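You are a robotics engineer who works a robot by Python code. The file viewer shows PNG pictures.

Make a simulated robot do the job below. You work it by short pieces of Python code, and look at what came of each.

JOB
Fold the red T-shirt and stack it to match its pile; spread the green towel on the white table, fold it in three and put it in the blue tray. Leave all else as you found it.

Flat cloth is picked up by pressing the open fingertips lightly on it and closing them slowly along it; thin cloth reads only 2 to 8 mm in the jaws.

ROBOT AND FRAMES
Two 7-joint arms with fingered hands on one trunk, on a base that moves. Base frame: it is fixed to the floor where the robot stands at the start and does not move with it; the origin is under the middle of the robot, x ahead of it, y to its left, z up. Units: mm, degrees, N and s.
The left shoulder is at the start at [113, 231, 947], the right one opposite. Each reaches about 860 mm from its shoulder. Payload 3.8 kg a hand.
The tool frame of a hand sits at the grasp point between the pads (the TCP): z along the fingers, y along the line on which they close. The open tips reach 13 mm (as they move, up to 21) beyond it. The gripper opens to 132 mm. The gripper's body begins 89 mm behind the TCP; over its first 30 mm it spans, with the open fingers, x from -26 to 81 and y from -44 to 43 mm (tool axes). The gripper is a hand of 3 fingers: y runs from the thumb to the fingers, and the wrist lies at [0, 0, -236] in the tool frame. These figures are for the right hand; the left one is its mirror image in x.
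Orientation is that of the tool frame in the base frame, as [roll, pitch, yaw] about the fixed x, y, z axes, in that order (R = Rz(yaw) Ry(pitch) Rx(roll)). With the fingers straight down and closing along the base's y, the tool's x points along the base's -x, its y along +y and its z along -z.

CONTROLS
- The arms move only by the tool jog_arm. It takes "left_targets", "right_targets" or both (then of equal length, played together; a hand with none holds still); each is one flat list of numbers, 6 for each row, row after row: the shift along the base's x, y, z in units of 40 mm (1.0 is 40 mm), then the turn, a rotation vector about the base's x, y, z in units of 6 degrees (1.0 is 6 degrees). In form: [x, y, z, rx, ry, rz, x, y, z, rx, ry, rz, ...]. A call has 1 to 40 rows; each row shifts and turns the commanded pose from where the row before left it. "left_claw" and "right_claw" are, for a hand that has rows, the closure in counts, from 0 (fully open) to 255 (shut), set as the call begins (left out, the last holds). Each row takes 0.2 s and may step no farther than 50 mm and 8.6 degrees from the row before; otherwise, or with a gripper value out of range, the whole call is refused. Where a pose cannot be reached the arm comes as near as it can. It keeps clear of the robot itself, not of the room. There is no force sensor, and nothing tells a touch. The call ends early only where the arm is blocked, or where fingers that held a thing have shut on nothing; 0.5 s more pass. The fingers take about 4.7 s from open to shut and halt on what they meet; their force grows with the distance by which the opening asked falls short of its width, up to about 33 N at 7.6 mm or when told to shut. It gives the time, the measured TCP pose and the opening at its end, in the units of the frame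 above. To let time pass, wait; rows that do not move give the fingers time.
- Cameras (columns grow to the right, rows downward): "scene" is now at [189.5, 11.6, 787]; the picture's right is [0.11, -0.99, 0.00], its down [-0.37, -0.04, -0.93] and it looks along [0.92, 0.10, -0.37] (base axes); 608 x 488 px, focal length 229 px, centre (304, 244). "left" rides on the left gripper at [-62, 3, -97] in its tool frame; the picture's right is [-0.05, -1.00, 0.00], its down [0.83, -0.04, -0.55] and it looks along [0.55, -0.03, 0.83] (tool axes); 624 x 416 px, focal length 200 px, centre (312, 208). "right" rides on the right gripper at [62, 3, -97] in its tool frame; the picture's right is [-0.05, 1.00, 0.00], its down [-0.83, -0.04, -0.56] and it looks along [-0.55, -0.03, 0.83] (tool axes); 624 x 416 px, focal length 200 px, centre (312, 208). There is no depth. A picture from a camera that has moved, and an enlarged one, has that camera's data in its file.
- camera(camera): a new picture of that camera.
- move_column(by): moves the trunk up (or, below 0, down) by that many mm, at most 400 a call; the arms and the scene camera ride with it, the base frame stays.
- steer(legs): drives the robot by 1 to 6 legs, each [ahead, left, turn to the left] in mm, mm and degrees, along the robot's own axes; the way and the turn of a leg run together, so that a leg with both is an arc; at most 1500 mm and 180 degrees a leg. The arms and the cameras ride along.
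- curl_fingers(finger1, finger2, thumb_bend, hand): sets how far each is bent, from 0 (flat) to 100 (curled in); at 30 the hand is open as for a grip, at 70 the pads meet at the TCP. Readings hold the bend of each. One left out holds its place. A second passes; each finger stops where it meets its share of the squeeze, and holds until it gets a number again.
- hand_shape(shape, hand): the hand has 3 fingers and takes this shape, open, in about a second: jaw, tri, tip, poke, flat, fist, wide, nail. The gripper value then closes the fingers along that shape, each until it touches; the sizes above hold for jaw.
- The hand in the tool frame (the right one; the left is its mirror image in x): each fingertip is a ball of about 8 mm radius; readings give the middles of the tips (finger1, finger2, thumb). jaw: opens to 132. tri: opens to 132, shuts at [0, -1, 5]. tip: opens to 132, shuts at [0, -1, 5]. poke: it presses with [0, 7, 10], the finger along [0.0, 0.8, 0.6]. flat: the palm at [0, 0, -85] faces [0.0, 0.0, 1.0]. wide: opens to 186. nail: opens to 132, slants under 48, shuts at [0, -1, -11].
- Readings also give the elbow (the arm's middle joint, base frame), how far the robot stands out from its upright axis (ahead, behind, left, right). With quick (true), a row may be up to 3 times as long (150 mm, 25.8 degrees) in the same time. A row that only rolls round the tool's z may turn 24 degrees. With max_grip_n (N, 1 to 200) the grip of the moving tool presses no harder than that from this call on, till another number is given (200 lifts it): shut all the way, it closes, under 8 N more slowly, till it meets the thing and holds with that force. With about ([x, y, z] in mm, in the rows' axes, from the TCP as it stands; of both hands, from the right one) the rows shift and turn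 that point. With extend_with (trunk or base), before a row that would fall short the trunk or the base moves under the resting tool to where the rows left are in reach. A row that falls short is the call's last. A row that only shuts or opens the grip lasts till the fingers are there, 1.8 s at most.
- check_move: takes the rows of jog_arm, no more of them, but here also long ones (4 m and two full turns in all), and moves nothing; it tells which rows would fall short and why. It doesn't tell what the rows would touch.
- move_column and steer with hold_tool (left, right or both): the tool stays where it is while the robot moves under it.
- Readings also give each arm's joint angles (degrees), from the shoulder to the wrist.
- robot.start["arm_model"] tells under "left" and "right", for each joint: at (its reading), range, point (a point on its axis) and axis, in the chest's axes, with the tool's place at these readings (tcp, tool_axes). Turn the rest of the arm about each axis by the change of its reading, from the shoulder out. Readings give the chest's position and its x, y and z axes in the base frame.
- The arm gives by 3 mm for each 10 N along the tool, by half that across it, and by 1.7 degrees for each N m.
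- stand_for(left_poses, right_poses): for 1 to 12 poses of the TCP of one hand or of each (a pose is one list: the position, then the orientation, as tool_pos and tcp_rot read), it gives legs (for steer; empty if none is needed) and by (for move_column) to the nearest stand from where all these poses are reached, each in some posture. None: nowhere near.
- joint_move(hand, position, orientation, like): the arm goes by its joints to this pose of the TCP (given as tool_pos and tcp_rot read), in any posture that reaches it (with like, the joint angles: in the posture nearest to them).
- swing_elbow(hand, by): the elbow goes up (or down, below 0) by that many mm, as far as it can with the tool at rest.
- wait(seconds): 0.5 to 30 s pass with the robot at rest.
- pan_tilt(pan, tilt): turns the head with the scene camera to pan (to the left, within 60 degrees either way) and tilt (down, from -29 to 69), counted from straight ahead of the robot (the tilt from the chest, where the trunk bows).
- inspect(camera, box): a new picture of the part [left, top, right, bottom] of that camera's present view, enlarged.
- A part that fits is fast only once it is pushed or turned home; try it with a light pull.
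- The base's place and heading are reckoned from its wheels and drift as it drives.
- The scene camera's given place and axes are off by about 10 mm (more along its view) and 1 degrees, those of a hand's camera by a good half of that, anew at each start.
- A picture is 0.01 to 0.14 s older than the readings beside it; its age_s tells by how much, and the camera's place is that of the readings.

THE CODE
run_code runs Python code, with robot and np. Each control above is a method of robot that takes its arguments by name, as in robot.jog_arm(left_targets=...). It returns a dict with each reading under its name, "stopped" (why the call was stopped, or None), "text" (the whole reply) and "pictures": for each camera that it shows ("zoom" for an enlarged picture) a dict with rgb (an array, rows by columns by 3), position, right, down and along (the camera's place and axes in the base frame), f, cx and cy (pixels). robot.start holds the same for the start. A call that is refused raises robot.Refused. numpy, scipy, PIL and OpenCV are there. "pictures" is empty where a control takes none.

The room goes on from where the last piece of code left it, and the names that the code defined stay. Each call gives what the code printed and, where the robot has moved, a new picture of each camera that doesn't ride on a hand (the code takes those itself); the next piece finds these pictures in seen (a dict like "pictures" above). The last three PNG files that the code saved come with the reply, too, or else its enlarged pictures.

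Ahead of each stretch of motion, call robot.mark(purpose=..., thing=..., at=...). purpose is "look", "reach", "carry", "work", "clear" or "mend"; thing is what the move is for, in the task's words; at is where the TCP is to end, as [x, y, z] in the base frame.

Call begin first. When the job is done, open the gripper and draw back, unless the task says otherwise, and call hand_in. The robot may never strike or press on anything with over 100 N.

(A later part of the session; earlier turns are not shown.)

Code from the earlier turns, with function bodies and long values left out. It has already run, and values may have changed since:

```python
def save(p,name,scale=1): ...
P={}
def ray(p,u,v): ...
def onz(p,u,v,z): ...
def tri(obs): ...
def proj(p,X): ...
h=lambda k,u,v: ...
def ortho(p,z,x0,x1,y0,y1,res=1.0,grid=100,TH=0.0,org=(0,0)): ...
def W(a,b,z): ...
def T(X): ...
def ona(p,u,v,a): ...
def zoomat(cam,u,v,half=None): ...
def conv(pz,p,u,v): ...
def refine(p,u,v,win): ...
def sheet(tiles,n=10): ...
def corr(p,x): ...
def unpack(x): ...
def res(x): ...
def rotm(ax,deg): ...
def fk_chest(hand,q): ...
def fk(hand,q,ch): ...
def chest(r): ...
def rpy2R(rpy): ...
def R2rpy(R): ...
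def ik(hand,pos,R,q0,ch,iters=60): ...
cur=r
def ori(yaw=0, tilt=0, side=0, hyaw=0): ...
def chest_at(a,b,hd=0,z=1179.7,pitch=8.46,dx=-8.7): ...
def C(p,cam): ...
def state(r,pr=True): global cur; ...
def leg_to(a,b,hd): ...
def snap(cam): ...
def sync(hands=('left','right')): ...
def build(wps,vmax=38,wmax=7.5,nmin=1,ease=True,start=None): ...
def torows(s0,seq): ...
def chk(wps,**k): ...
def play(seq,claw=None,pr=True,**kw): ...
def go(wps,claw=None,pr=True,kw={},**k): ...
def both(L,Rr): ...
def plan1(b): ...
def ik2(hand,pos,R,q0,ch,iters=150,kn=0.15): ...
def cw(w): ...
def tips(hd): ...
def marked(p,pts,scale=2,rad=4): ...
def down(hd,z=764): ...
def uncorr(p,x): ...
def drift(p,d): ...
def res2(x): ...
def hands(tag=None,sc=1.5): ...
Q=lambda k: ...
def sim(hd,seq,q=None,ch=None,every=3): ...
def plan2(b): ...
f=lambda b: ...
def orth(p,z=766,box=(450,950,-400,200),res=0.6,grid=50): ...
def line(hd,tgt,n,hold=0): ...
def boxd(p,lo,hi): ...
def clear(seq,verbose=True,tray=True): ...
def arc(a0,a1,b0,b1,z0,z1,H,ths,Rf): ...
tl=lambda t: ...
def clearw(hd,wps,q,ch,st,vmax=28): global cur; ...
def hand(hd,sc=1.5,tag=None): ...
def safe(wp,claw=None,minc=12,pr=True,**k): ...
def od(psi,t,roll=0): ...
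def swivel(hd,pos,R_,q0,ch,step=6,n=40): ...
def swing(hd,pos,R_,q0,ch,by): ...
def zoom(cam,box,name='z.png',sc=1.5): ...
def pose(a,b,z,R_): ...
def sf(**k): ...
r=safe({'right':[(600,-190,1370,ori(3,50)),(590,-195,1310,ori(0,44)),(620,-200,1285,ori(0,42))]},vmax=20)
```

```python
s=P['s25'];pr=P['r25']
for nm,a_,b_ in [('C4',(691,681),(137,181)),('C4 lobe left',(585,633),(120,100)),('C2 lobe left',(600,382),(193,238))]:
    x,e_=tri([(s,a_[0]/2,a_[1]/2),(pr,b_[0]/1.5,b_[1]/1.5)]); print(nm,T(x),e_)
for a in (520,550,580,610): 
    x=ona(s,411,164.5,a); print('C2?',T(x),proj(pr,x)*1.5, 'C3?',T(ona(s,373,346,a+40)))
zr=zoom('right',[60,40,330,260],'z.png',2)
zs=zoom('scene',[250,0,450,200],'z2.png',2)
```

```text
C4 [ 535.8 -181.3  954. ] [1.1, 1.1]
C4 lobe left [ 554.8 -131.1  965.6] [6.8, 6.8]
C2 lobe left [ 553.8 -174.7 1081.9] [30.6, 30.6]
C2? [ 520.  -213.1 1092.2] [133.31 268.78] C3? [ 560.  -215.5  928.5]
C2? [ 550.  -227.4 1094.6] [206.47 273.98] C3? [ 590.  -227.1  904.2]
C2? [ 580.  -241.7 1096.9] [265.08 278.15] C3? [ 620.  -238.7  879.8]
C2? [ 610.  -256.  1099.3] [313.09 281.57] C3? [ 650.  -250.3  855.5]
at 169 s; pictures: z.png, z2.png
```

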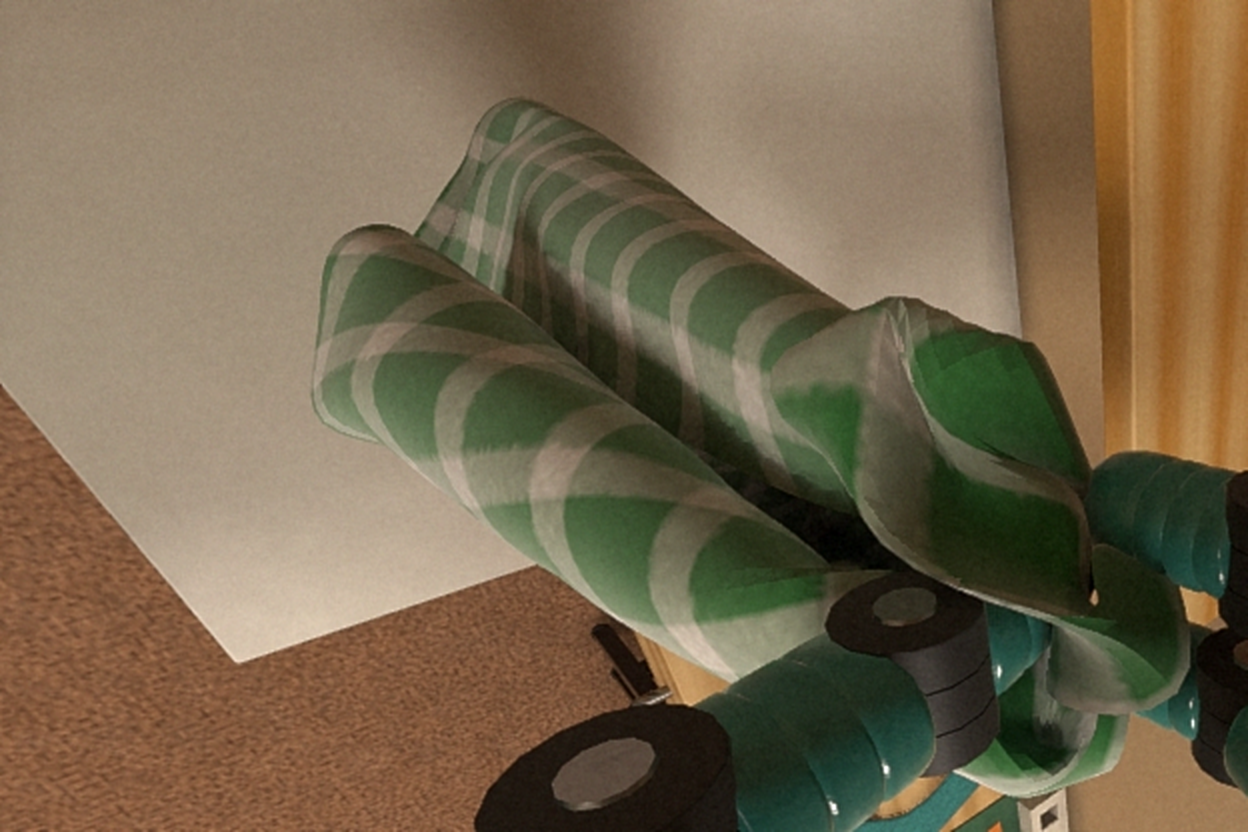

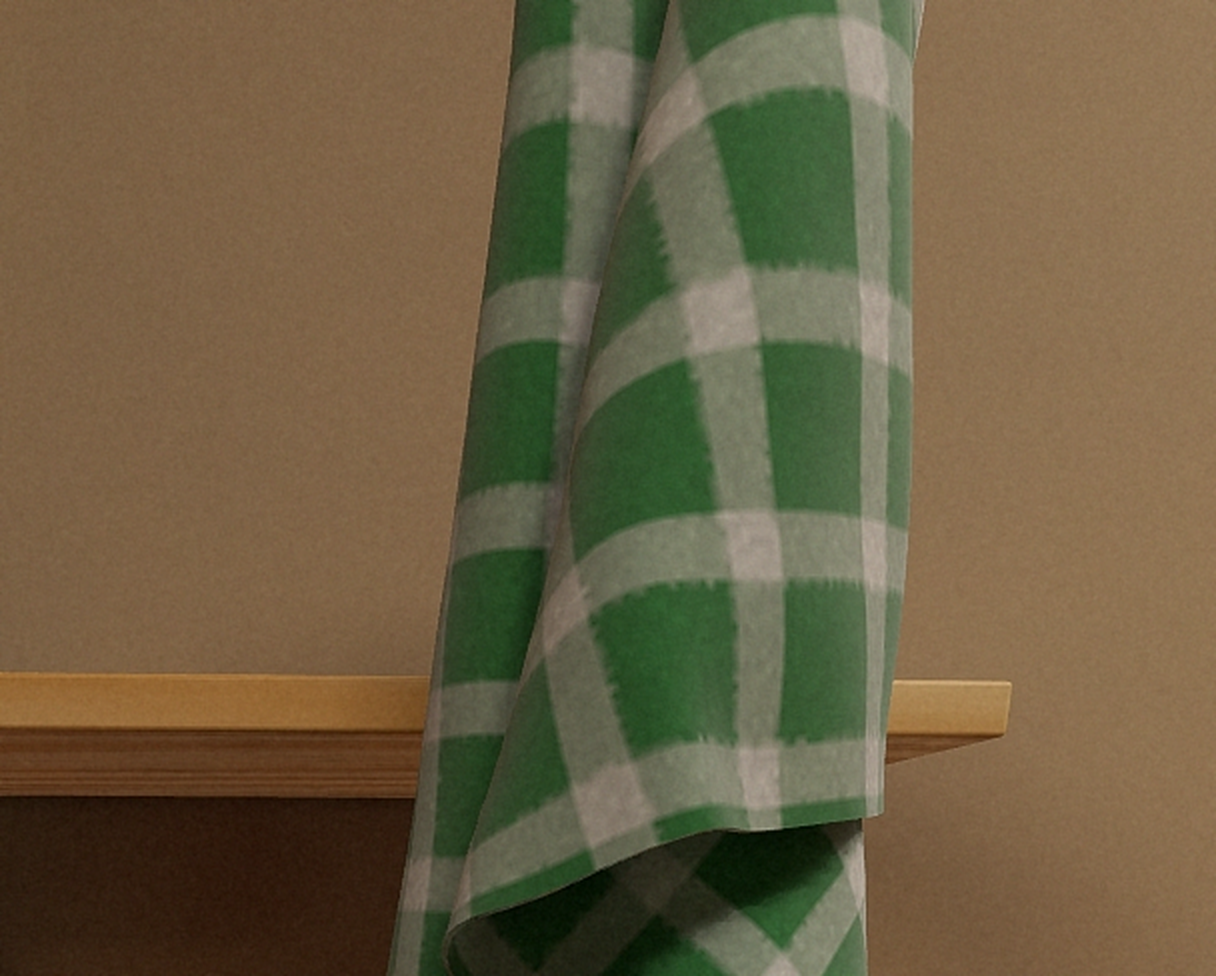

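```python
state(robot.wait(seconds=2),False)
s=snap('scene'); pr=snap('right'); P['s26']=s;P['r26']=pr
zr=zoom('right',[60,40,330,260],'z.png',2)
zs=zoom('scene',[220,0,520,370],'z2.png',2)
```

```text
at 173 s; pictures: scene, z.png, z2.png
```

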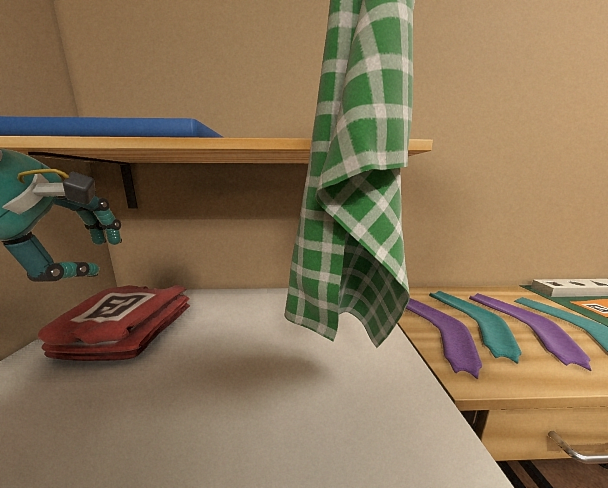

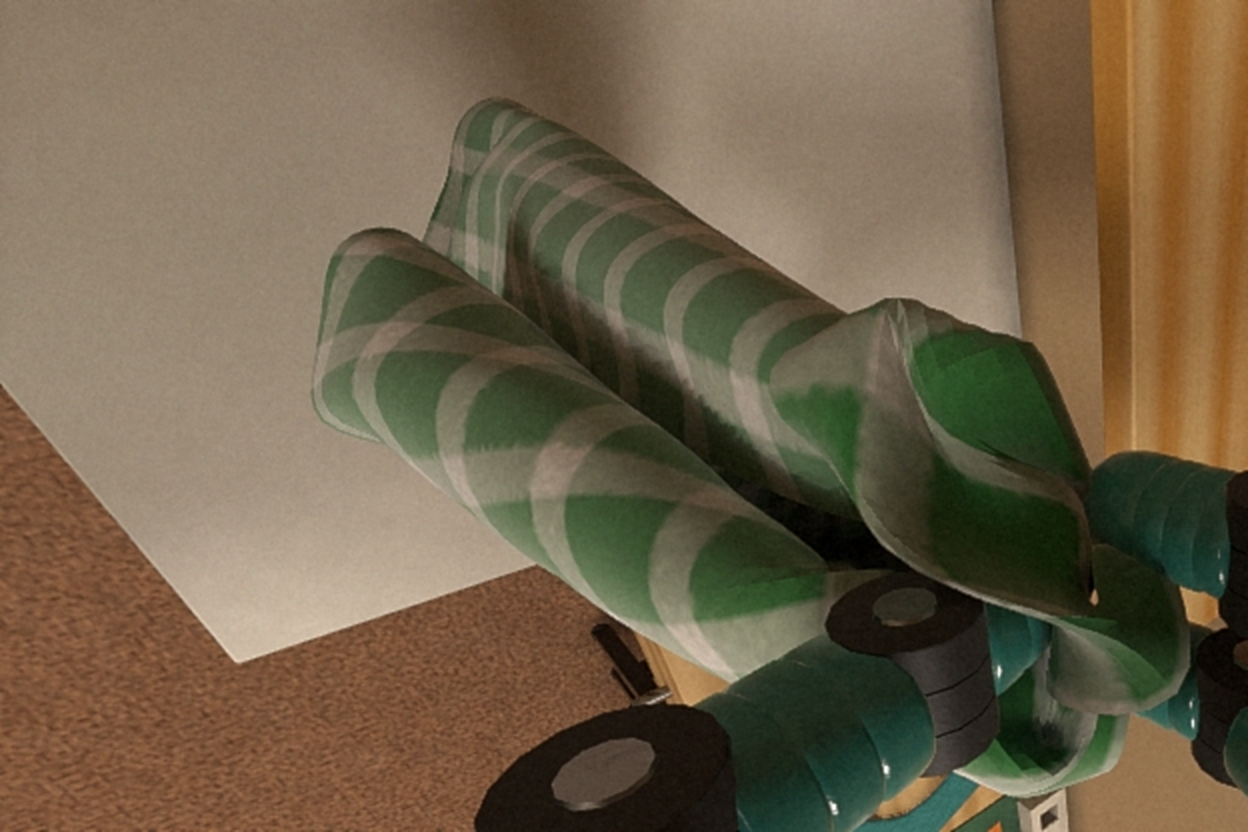

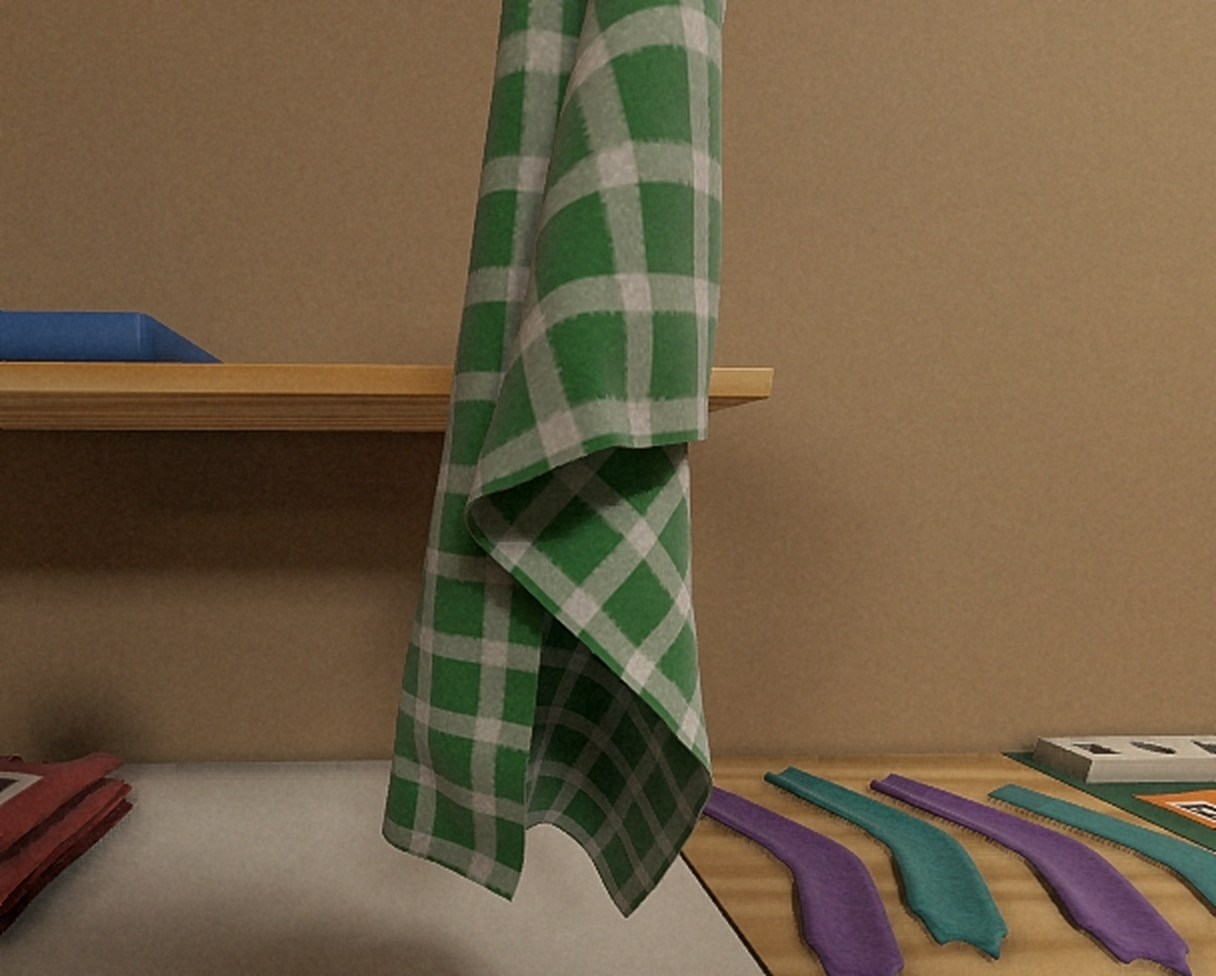

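```python
robot.mark(purpose="reach",thing="green towel",at=W(670,-165,1085).tolist())
def hor(head,pitch=80):
    # left hand pointing along heading (deg from +a), pitched up from straight down; y horizontal, camera on top
    return ori(90+head,pitch,0,head)
wp=both([(650,90,1010,ori(10,56,0,-10)),(610,30,1050,ori(22,68,0,-35)),(590,-20,1075,hor(-58,78))],
        [(630,-205,1280,ori(55,32)),(638,-210,1272,ori(112,27)),(640,-210,1270,ori(170,25))])
r=safe(wp,wmax=7)
if r:
    state(robot.wait(seconds=1.5),False)
    hand('left',2,'27'); hand('right',1.5,'27'); P['s27']=snap('scene'); zs=zoom('scene',[180,0,480,370],'z2.png',2)
```

```text
left ikerr 0.3 {'shelf': (104, 0, 'finger'), 'lwall': (132, 0, 'fore0.0'), 'bwall': (330, 0, 'finger'), 'table': (107, 24, 'fore0.0')} end q [  33.   -4.   31.  130.   64. -104.   55.] elb [314.   65.1 892.7]
right ikerr 0.2 {'shelf': (204, 26, 'finger'), 'lwall': (524, 0, 'cam'), 'bwall': (365, 26, 'finger'), 'table': (511, 26, 'finger')} end q [ 126.   49.  -70.   87.   98.  -98. -103.] elb [ 431.6 -469.3 1381.9]
27 rows: every row is in reach
left fingertips at the last pose, as now bent (base frame): [[601.0, 130.0, 1085.0], [597.0, 134.0, 1062.0], [564.0, 98.0, 1074.0]]
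right fingertips at the last pose, as now bent (base frame): [[666.0, -67.0, 1260.0], [666.0, -43.0, 1262.0], [680.0, -54.0, 1269.0]]
t 179.3 stopped None base [179.7, -108.9, 13.4] baseT [ 149.3 -147.8] trunk [-477.0, 4.0] out [530.0, 280.0, 380.0, 380.0]
  left [ 590.   -19.6 1074.1] z [ 0.52 -0.83 -0.21] y [ 0.85  0.53 -0.  ] w 32.1 q [ 29.   4.  24. 129.  68. -95.  59.] elb [299.7 113.2 884.8]
  right [ 640.9 -210.1 1269.5] z [ 0.42 -0.   -0.91] y [-0.89  0.17 -0.42] w 0.0 q [ 126.   49.  -70.   87.   98.  -98. -103.] elb [ 431.3 -469.8 1382. ]
  err {'left': (array([ 0. ,  0.4, -0.9]), 0.2), 'right': (array([ 0.9, -0.1, -0.5]), 0.3)}
  NOTE ["left joints allow a turn about the tool's z of: [240.0, -120.0]", "right joints allow a turn about the tool's z of: [280.0, -70.0]"]
at 181 s; pictures: scene, l.png, r.png, z2.png
```

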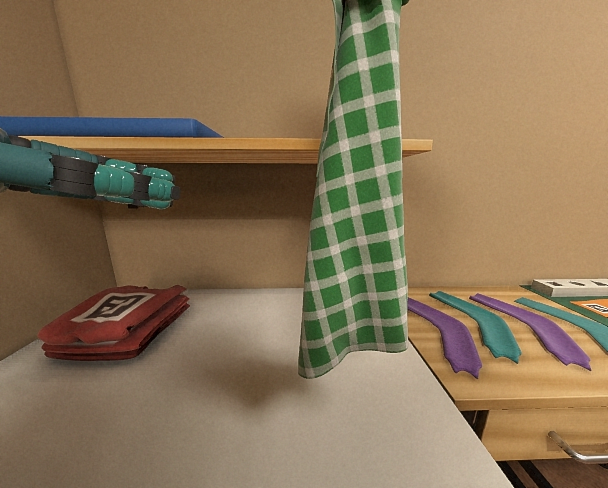

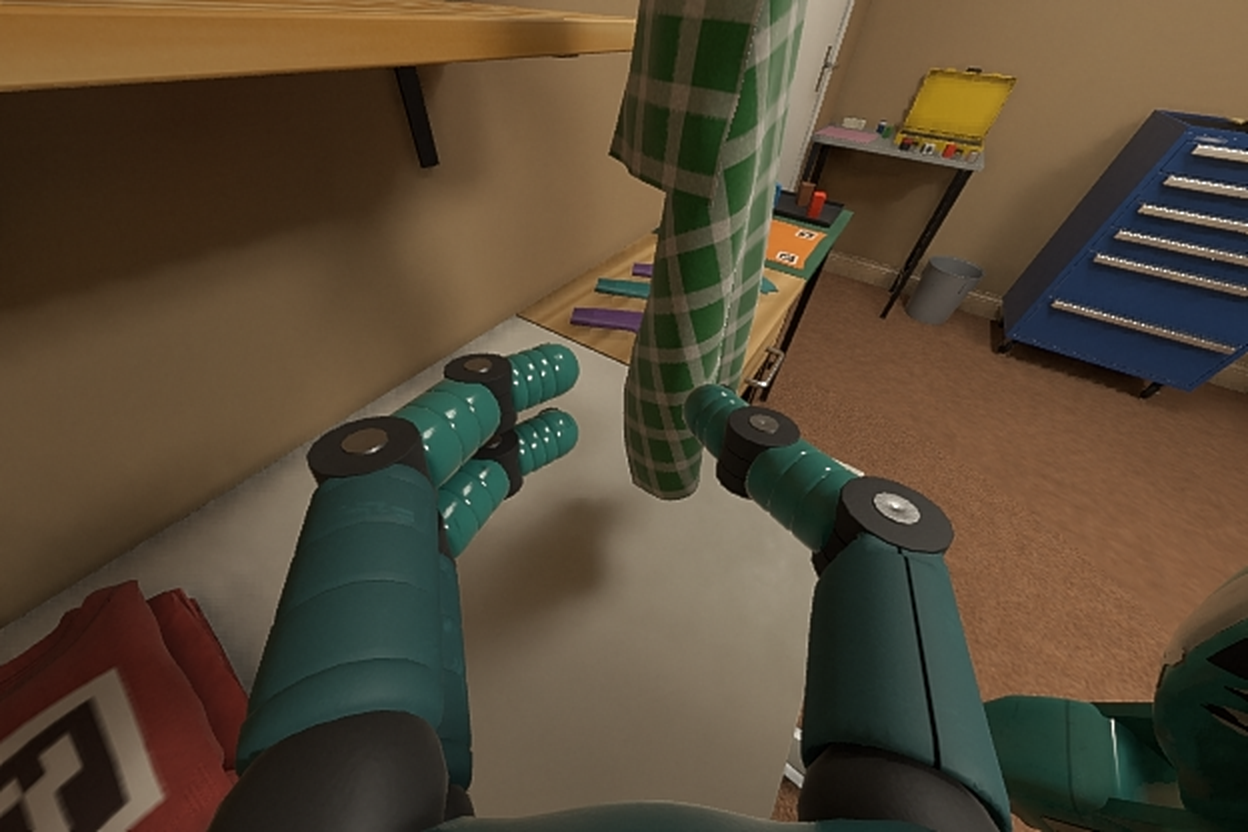

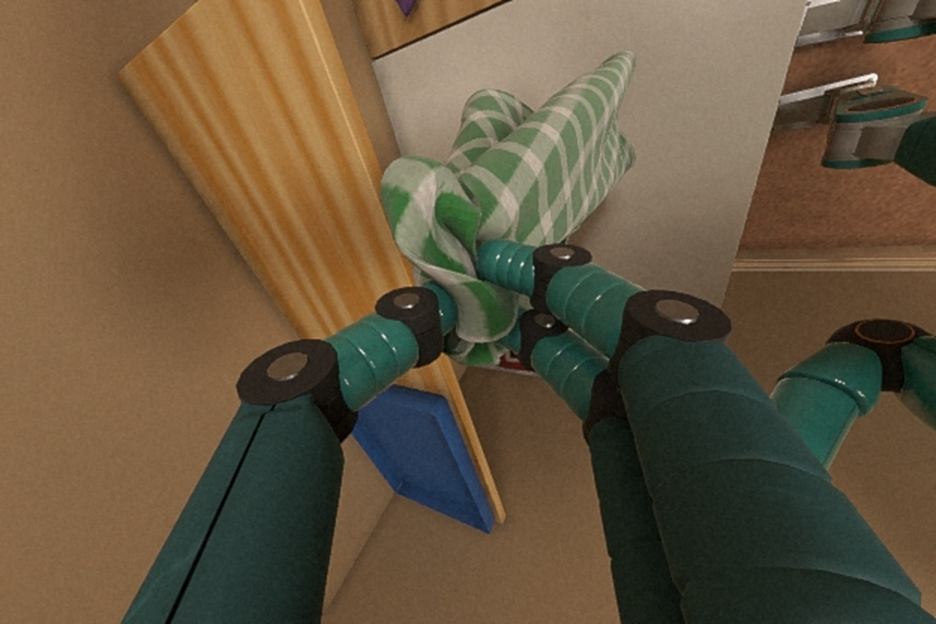

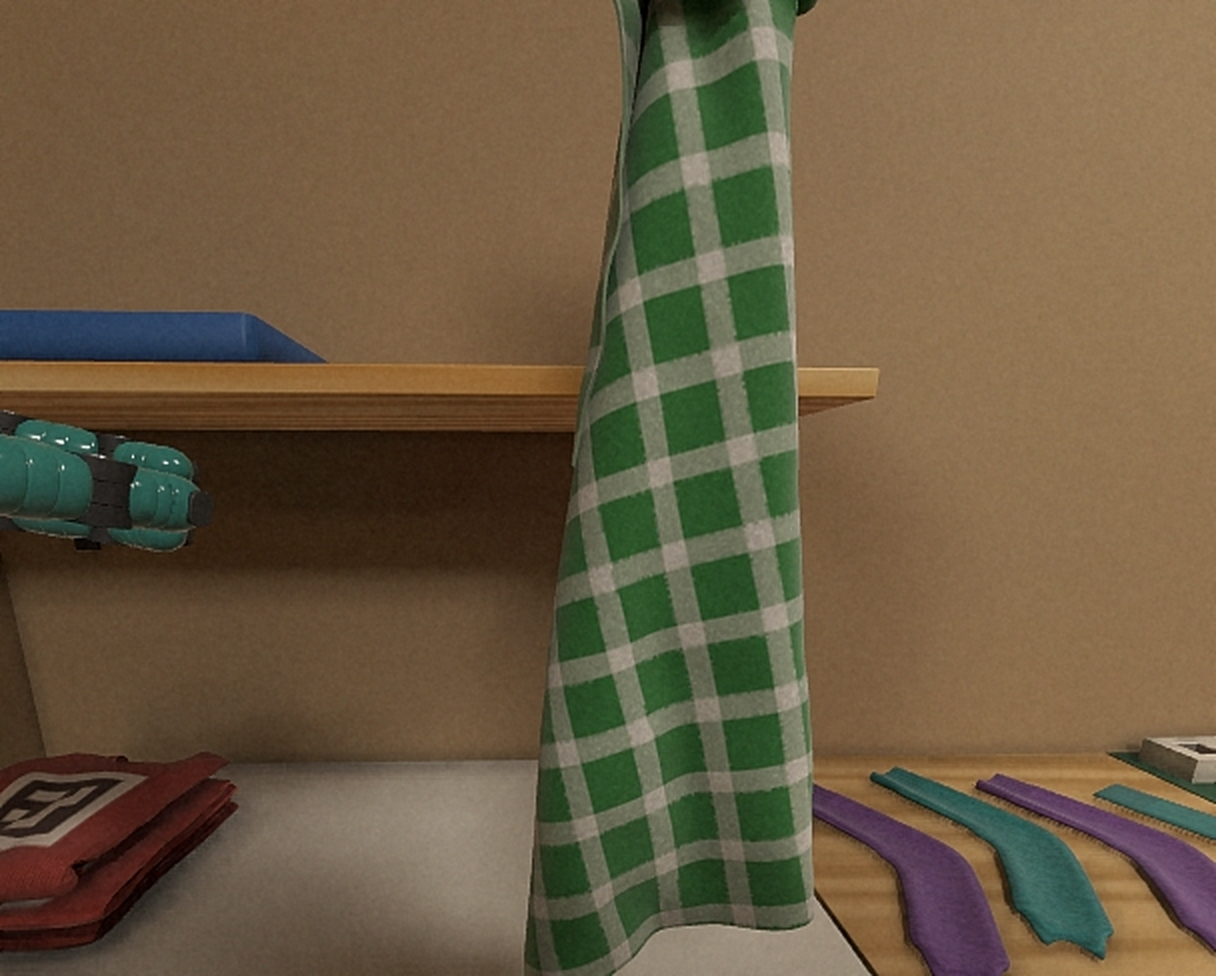

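```python
zl=zoom('left',[270,0,440,170],'z.png',2); zs2=zoom('scene',[285,110,375,230],'z2.png',2)
x,e_=tri([(P['l27'],710/2,200/2),(zs,573/2,463/2)]); print('C2',T(x),e_)
for nm,uv in (('C2',(710,200)),('flap far',(611,153)),('flap mid',(665,190))):
    o,d=ray(P['l27'],uv[0]/2,uv[1]/2); print(nm,[T(o+d*t) for t in (240,270,300,330)])
```

```text
C2 [ 632.4 -164.1 1089.6] [0.3, 0.3]
C2 [array([ 630.8, -160. , 1091.3]), array([ 640.8, -186.8, 1082.4]), array([ 650.8, -213.7, 1073.6]), array([ 660.8, -240.6, 1064.7])]
flap far [array([ 679.7, -139.9, 1107. ]), array([ 695.8, -164.2, 1100.2]), array([ 711.9, -188.5, 1093.3]), array([ 728.1, -212.9, 1086.4])]
flap mid [array([ 652.9, -151.1, 1093.3]), array([ 665.7, -176.8, 1084.7]), array([ 678.4, -202.6, 1076.1]), array([ 691.2, -228.3, 1067.5])]
at 181 s; pictures: z.png, z2.png
```

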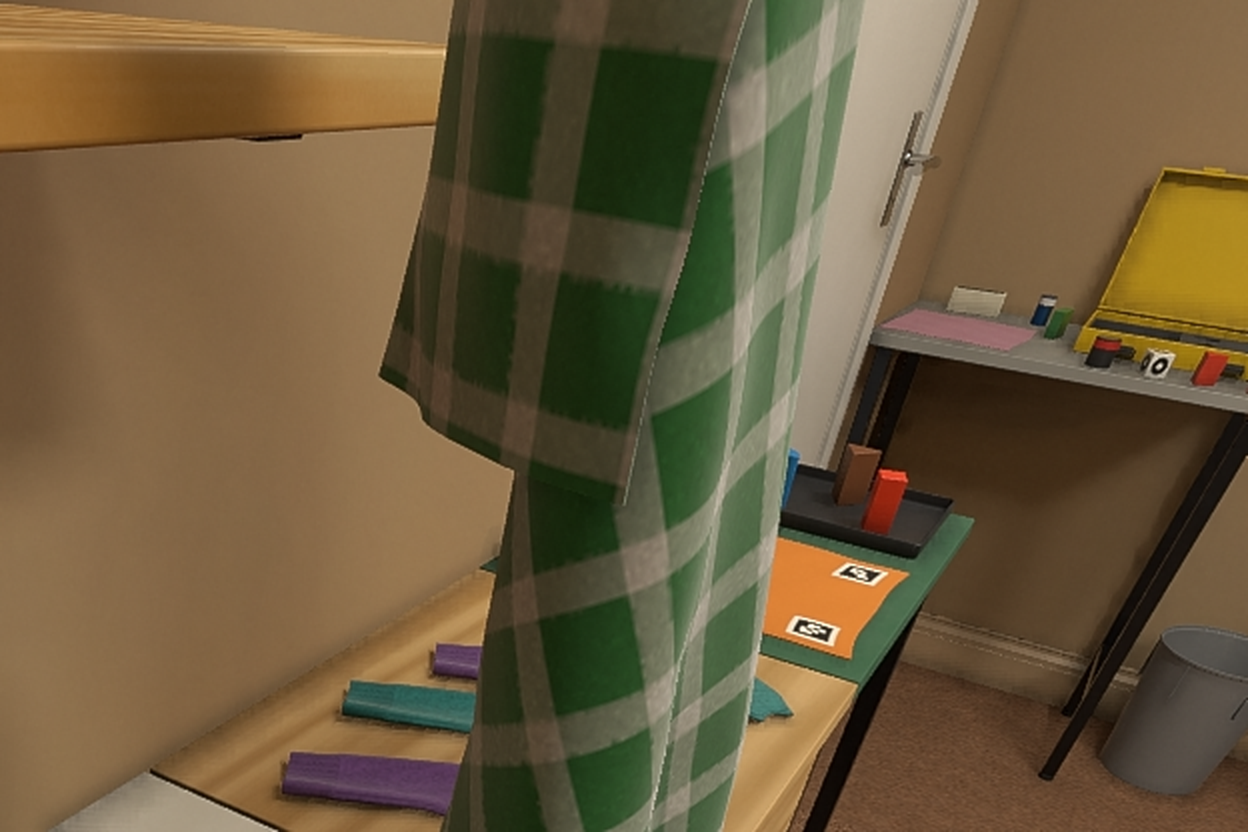

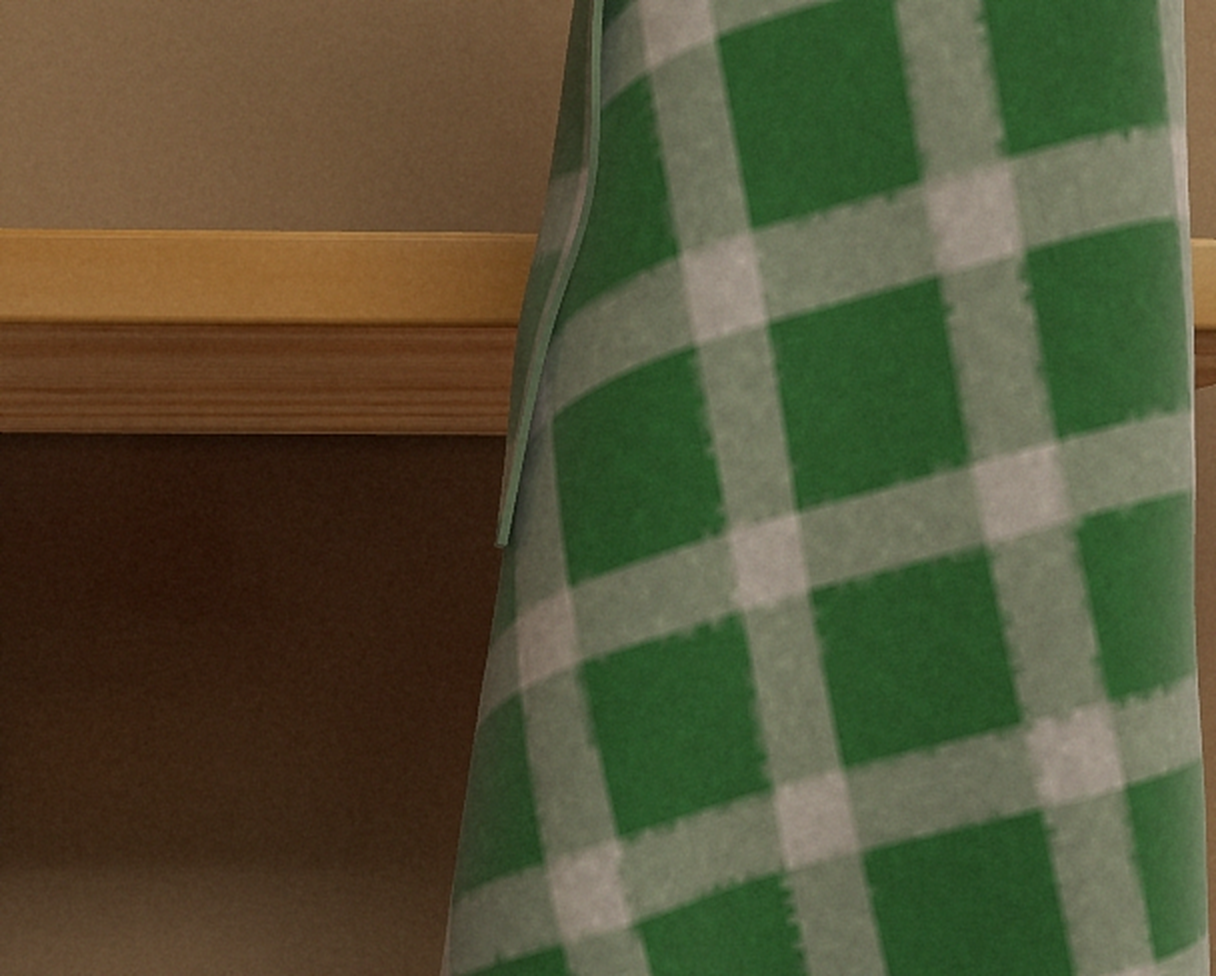

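```python
Rh=hor(-52,80)
def by_thumb(a,b,z,R_,w=32):
    p=T(W(a,b,z)-R_@np.array([0,-(w/2+8.5),4])); return (*p,R_)
print(by_thumb(617,-186,1108,Rh)[:3])
r=safe({'left':[by_thumb(600,-120,1100,Rh),by_thumb(612,-160,1108,Rh),by_thumb(617,-188,1108,Rh)]},vmax=20)
if r:
    hand('left',2,'28'); zs2=zoom('scene',[250,70,400,230],'z2.png',1.7)
```

```text
(np.float64(633.9), np.float64(-167.8), np.float64(1108.7))
left ikerr 0.1 {'shelf': (126, 10, 'finger'), 'lwall': (185, 0, 'wrist'), 'bwall': (377, 10, 'finger'), 'table': (109, 4, 'fore0.0')} end q [ 35.  -9.   2. 126.  37. -82.  67.] elb [319.9  18.8 904.1]
11 rows: every row is in reach
left fingertips at the last pose, as now bent (base frame): [[677.0, -3.0, 1119.0], [674.0, 0.0, 1096.0], [644.0, -39.0, 1108.0]]
t 183.7 stopped None base [179.7, -108.9, 13.4] baseT [ 149.3 -147.8] trunk [-477.0, 4.0] out [530.0, 280.0, 320.0, 380.0]
  left [ 634.9 -169.6 1108.6] z [ 0.61 -0.78 -0.17] y [0.79 0.62 0.  ] w 32.1 q [ 36.  -9.   1. 126.  37. -82.  67.] elb [321.2  22.7 904. ]
  right [ 640.8 -209.9 1269.4] z [ 0.42 -0.   -0.91] y [-0.89  0.17 -0.42] w 0.0 q [ 126.   49.  -70.   87.   98.  -98. -103.] elb [ 432.3 -470.  1382. ]
  err {'left': (array([ 1. ,  0.2, -0.1]), 0.0)}
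  NOTE ["left joints allow a turn about the tool's z of: [360.0, -10.0]"]
at 184 s; pictures: scene, l.png, z2.png
```

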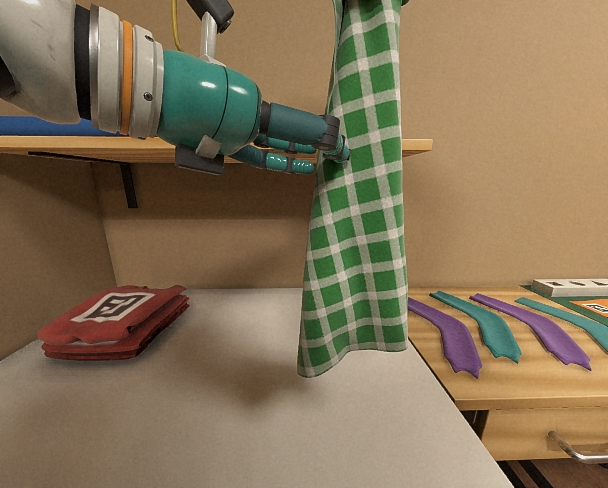

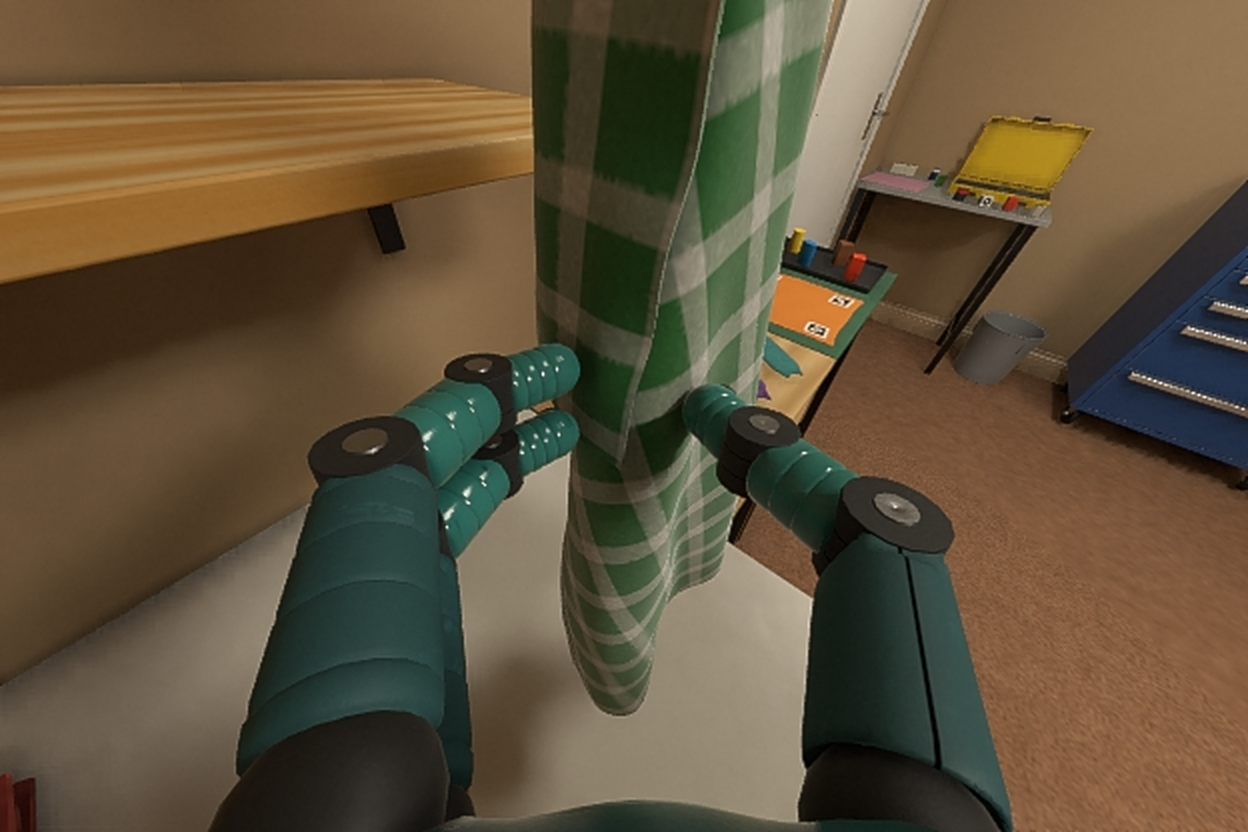

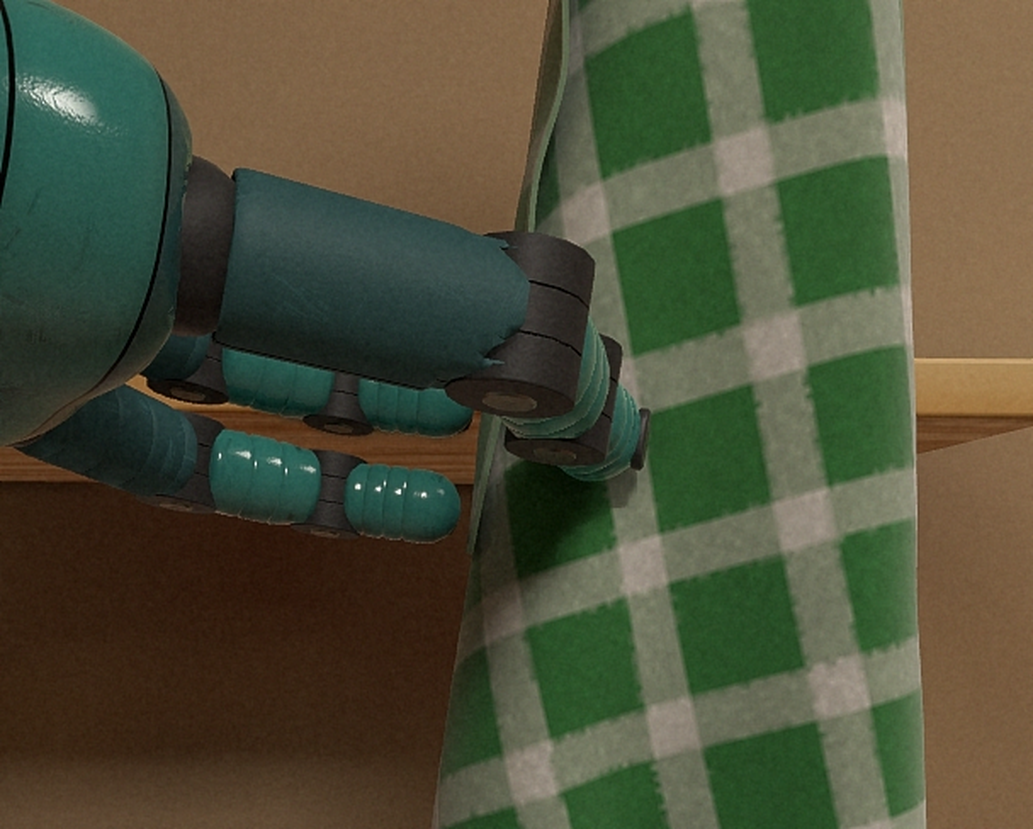

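```python
w=48
r=safe({'left':[by_thumb(616,-166,1090,Rh,40),by_thumb(636,-154,1072,Rh,w),by_thumb(645,-170,1072,Rh,w),by_thumb(646,-192,1074,Rh,w)]},claw={'left':cw(w)},vmax=12)
if r:
    hand('left',2,'29'); zs2=zoom('scene',[250,70,400,230],'z2.png',1.7)
```

```text
left ikerr 0.3 {'shelf': (99, 9, 'finger'), 'lwall': (293, 5, 'fore0.0'), 'bwall': (341, 8, 'finger'), 'table': (109, 6, 'fore0.0')} end q [ 35.  -8.   3. 117.  40. -75.  60.] elb [318.2  26.3 900.9]
11 rows: every row is in reach
left fingertips at the last pose, as now bent (base frame): [[711.0, 6.0, 1085.0], [708.0, 9.0, 1062.0], [678.0, -30.0, 1074.0]]
t 187.4 stopped None base [179.7, -108.9, 13.4] baseT [ 149.3 -147.8] trunk [-477.0, 4.0] out [560.0, 280.0, 310.0, 380.0]
  left [ 669.3 -169.1 1074.6] z [ 0.6  -0.78 -0.17] y [0.79 0.61 0.  ] w 47.4 q [ 35.  -8.   3. 117.  40. -75.  61.] elb [318.8  29.4 901.1]
  right [ 640.7 -210.2 1269.5] z [ 0.42 -0.   -0.91] y [-0.89  0.17 -0.42] w 0.0 q [ 126.   49.  -70.   87.   98.  -98. -103.] elb [ 432.3 -470.  1382. ]
  err {'left': (array([ 0.1, -0.2, -0.1]), 0.1)}
  NOTE ["left joints allow a turn about the tool's z of: [360.0, -10.0]"]
at 188 s; pictures: scene, l.png, z2.png
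```

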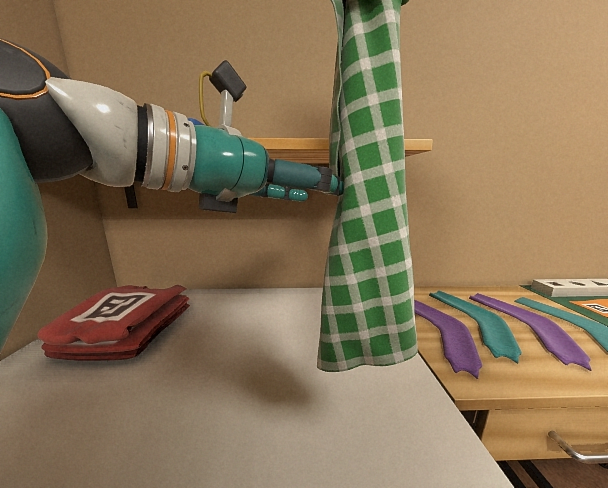

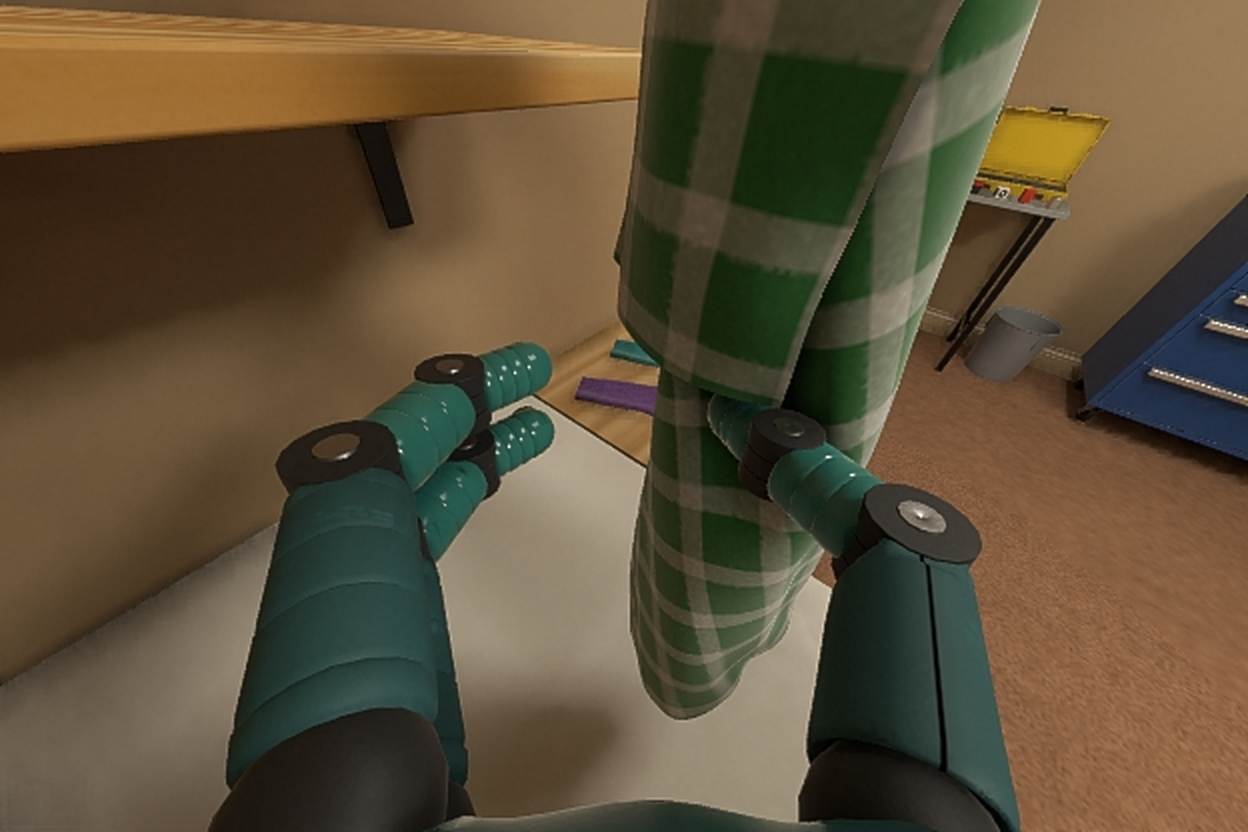

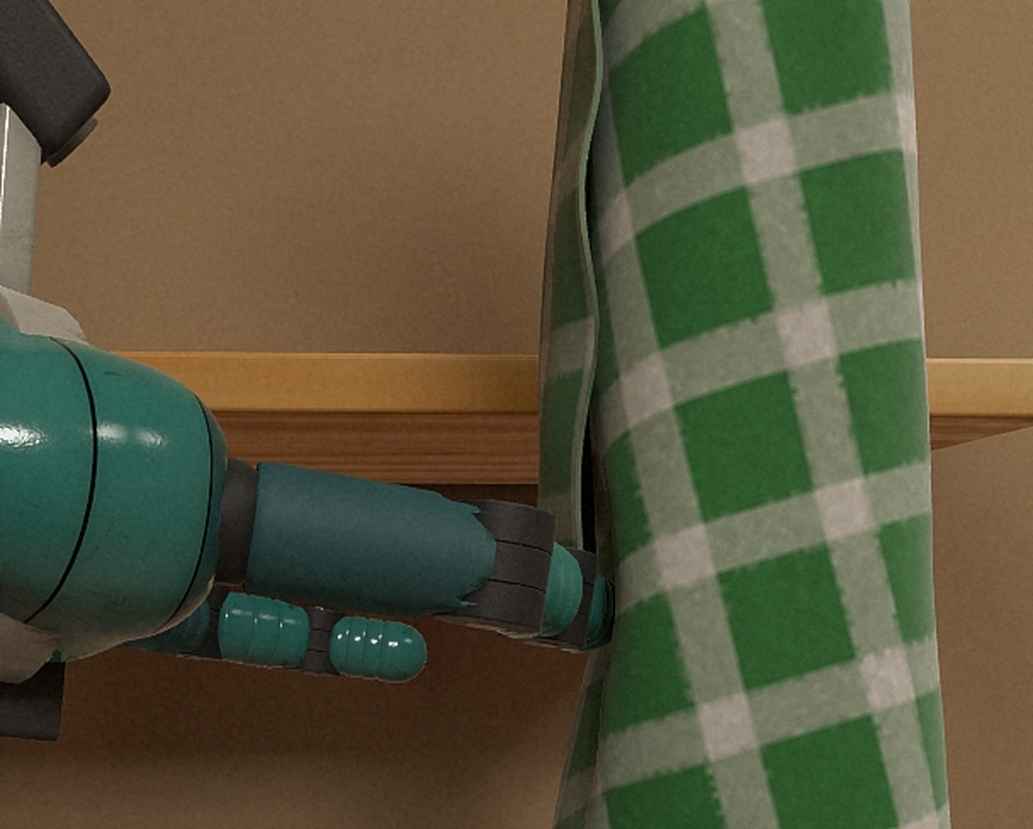

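```python
r=safe({'left':[by_thumb(650,-218,1076,Rh,w)]},vmax=8)
if r:
    hand('left',2,'29'); zs2=zoom('scene',[250,70,400,230],'z2.png',1.7)
```

```text
left ikerr 0.1 {'shelf': (95, 5, 'finger'), 'lwall': (310, 0, 'fore0.0'), 'bwall': (338, 5, 'finger'), 'table': (110, 0, 'fore0.0')} end q [ 36. -10.  -0. 115.  37. -73.  62.] elb [321.5  17.2 905. ]
6 rows: every row is in reach
left fingertips at the last pose, as now bent (base frame): [[726.0, -12.0, 1087.0], [723.0, -9.0, 1064.0], [683.0, -61.0, 1076.0]]
t 190.3 stopped None base [179.7, -108.9, 13.4] baseT [ 149.3 -147.8] trunk [-477.0, 4.0] out [570.0, 280.0, 320.0, 380.0]
  left [ 673.4 -194.8 1076.3] z [ 0.6  -0.78 -0.17] y [0.79 0.61 0.  ] w 47.4 q [ 36. -10.   0. 115.  37. -73.  61.] elb [321.5  15.6 905. ]
  right [ 640.6 -210.2 1269.5] z [ 0.42 -0.   -0.91] y [-0.89  0.17 -0.42] w 0.0 q [ 126.   49.  -70.   87.   98.  -98. -103.] elb [ 432.3 -470.  1382. ]
  err {'left': (array([ 0.2,  0.1, -0.4]), 0.1)}
  NOTE ["left joints allow a turn about the tool's z of: [360.0, -10.0]"]
at 191 s; pictures: scene, l.png, z2.png
```

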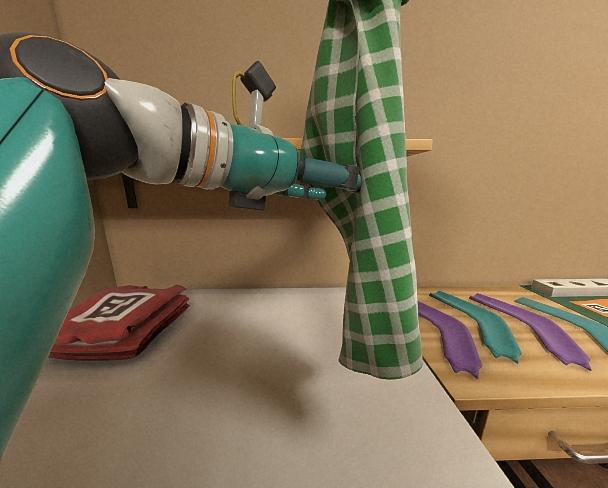

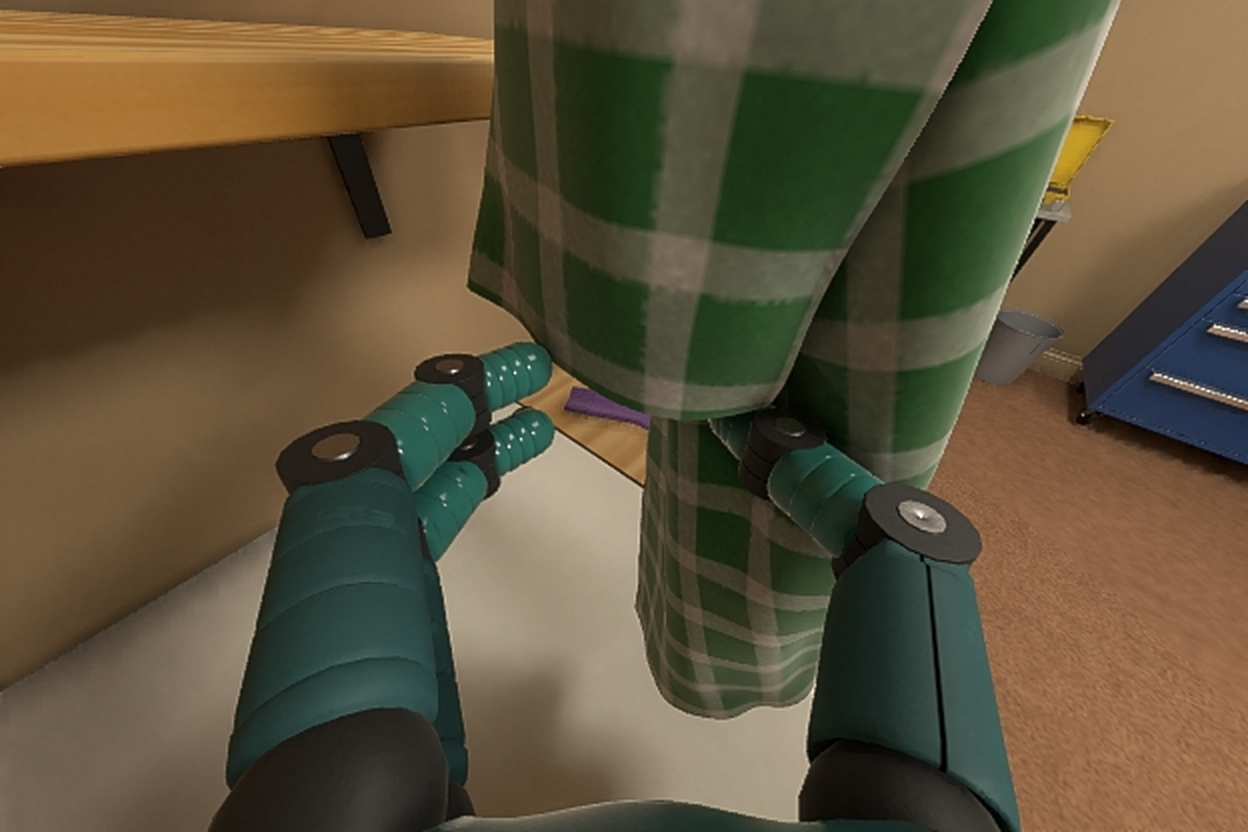

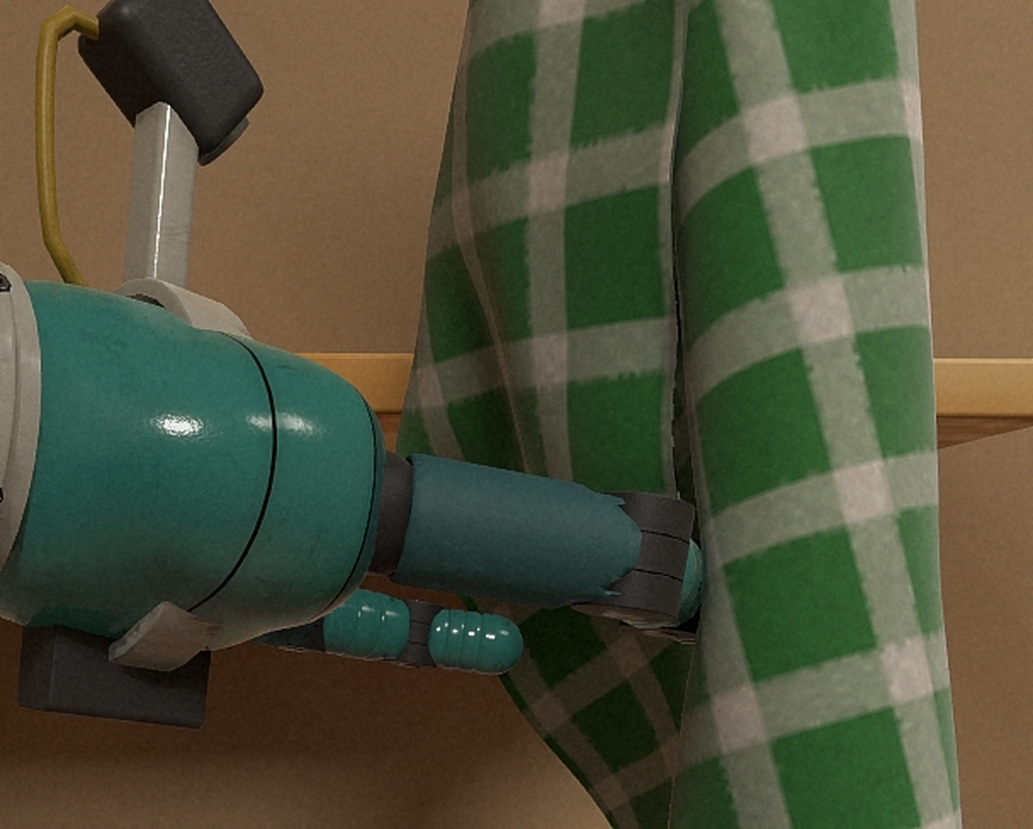

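```python
pl=P['l29']
for nm,a_,b_ in [('cross B',(553,368),(675,270)),('edge B',(667,343),(828,272)),('cross C',(548,178),(712,35)),('cross B2',(520,395),(552,222))]:
    x,e_=tri([(zs2,a_[0]/1.7,a_[1]/1.7),(pl,b_[0]/2,b_[1]/2)]); print(nm,T(x),e_)
for nm,uv in (('corner',(775,403)),('e1',(662,417)),('e2',(550,355)),('e3',(470,288))):
    print(nm,[T(onz(pl,uv[0]/2,uv[1]/2,z)) for z in (1085,1090,1095)])
print(T(tips('left').T).T)
```

```text
cross B [ 660.2 -183.8 1129.1] [0.7, 0.7]
edge B [ 638.6 -204.  1129.9] [0.1, 0.1]
cross C [ 656.5 -180.  1163. ] [2.4, 2.4]
cross B2 [ 690.1 -181.  1129.1] [2.3, 2.3]
corner [array([ 640.5, -219.4, 1085. ]), array([ 639.4, -212.9, 1090. ]), array([ 638.4, -206.5, 1095. ])]
e1 [array([ 661.9, -192.4, 1085. ]), array([ 659.5, -187.8, 1090. ]), array([ 657. , -183.1, 1095. ])]
e2 [array([ 704.7, -191.8, 1085. ]), array([ 699.4, -187.2, 1090. ]), array([ 694.2, -182.6, 1095. ])]
e3 [array([ 758.7, -201.5, 1085. ]), array([ 749.9, -196.2, 1090. ]), array([ 741., -191., 1095.])]
[[ 702.7 -180.6 1087.6]
 [ 700.5 -176.8 1064.4]
 [ 650.  -217.8 1075.4]]
at 191 s; pictures: none, as the robot has not moved
```

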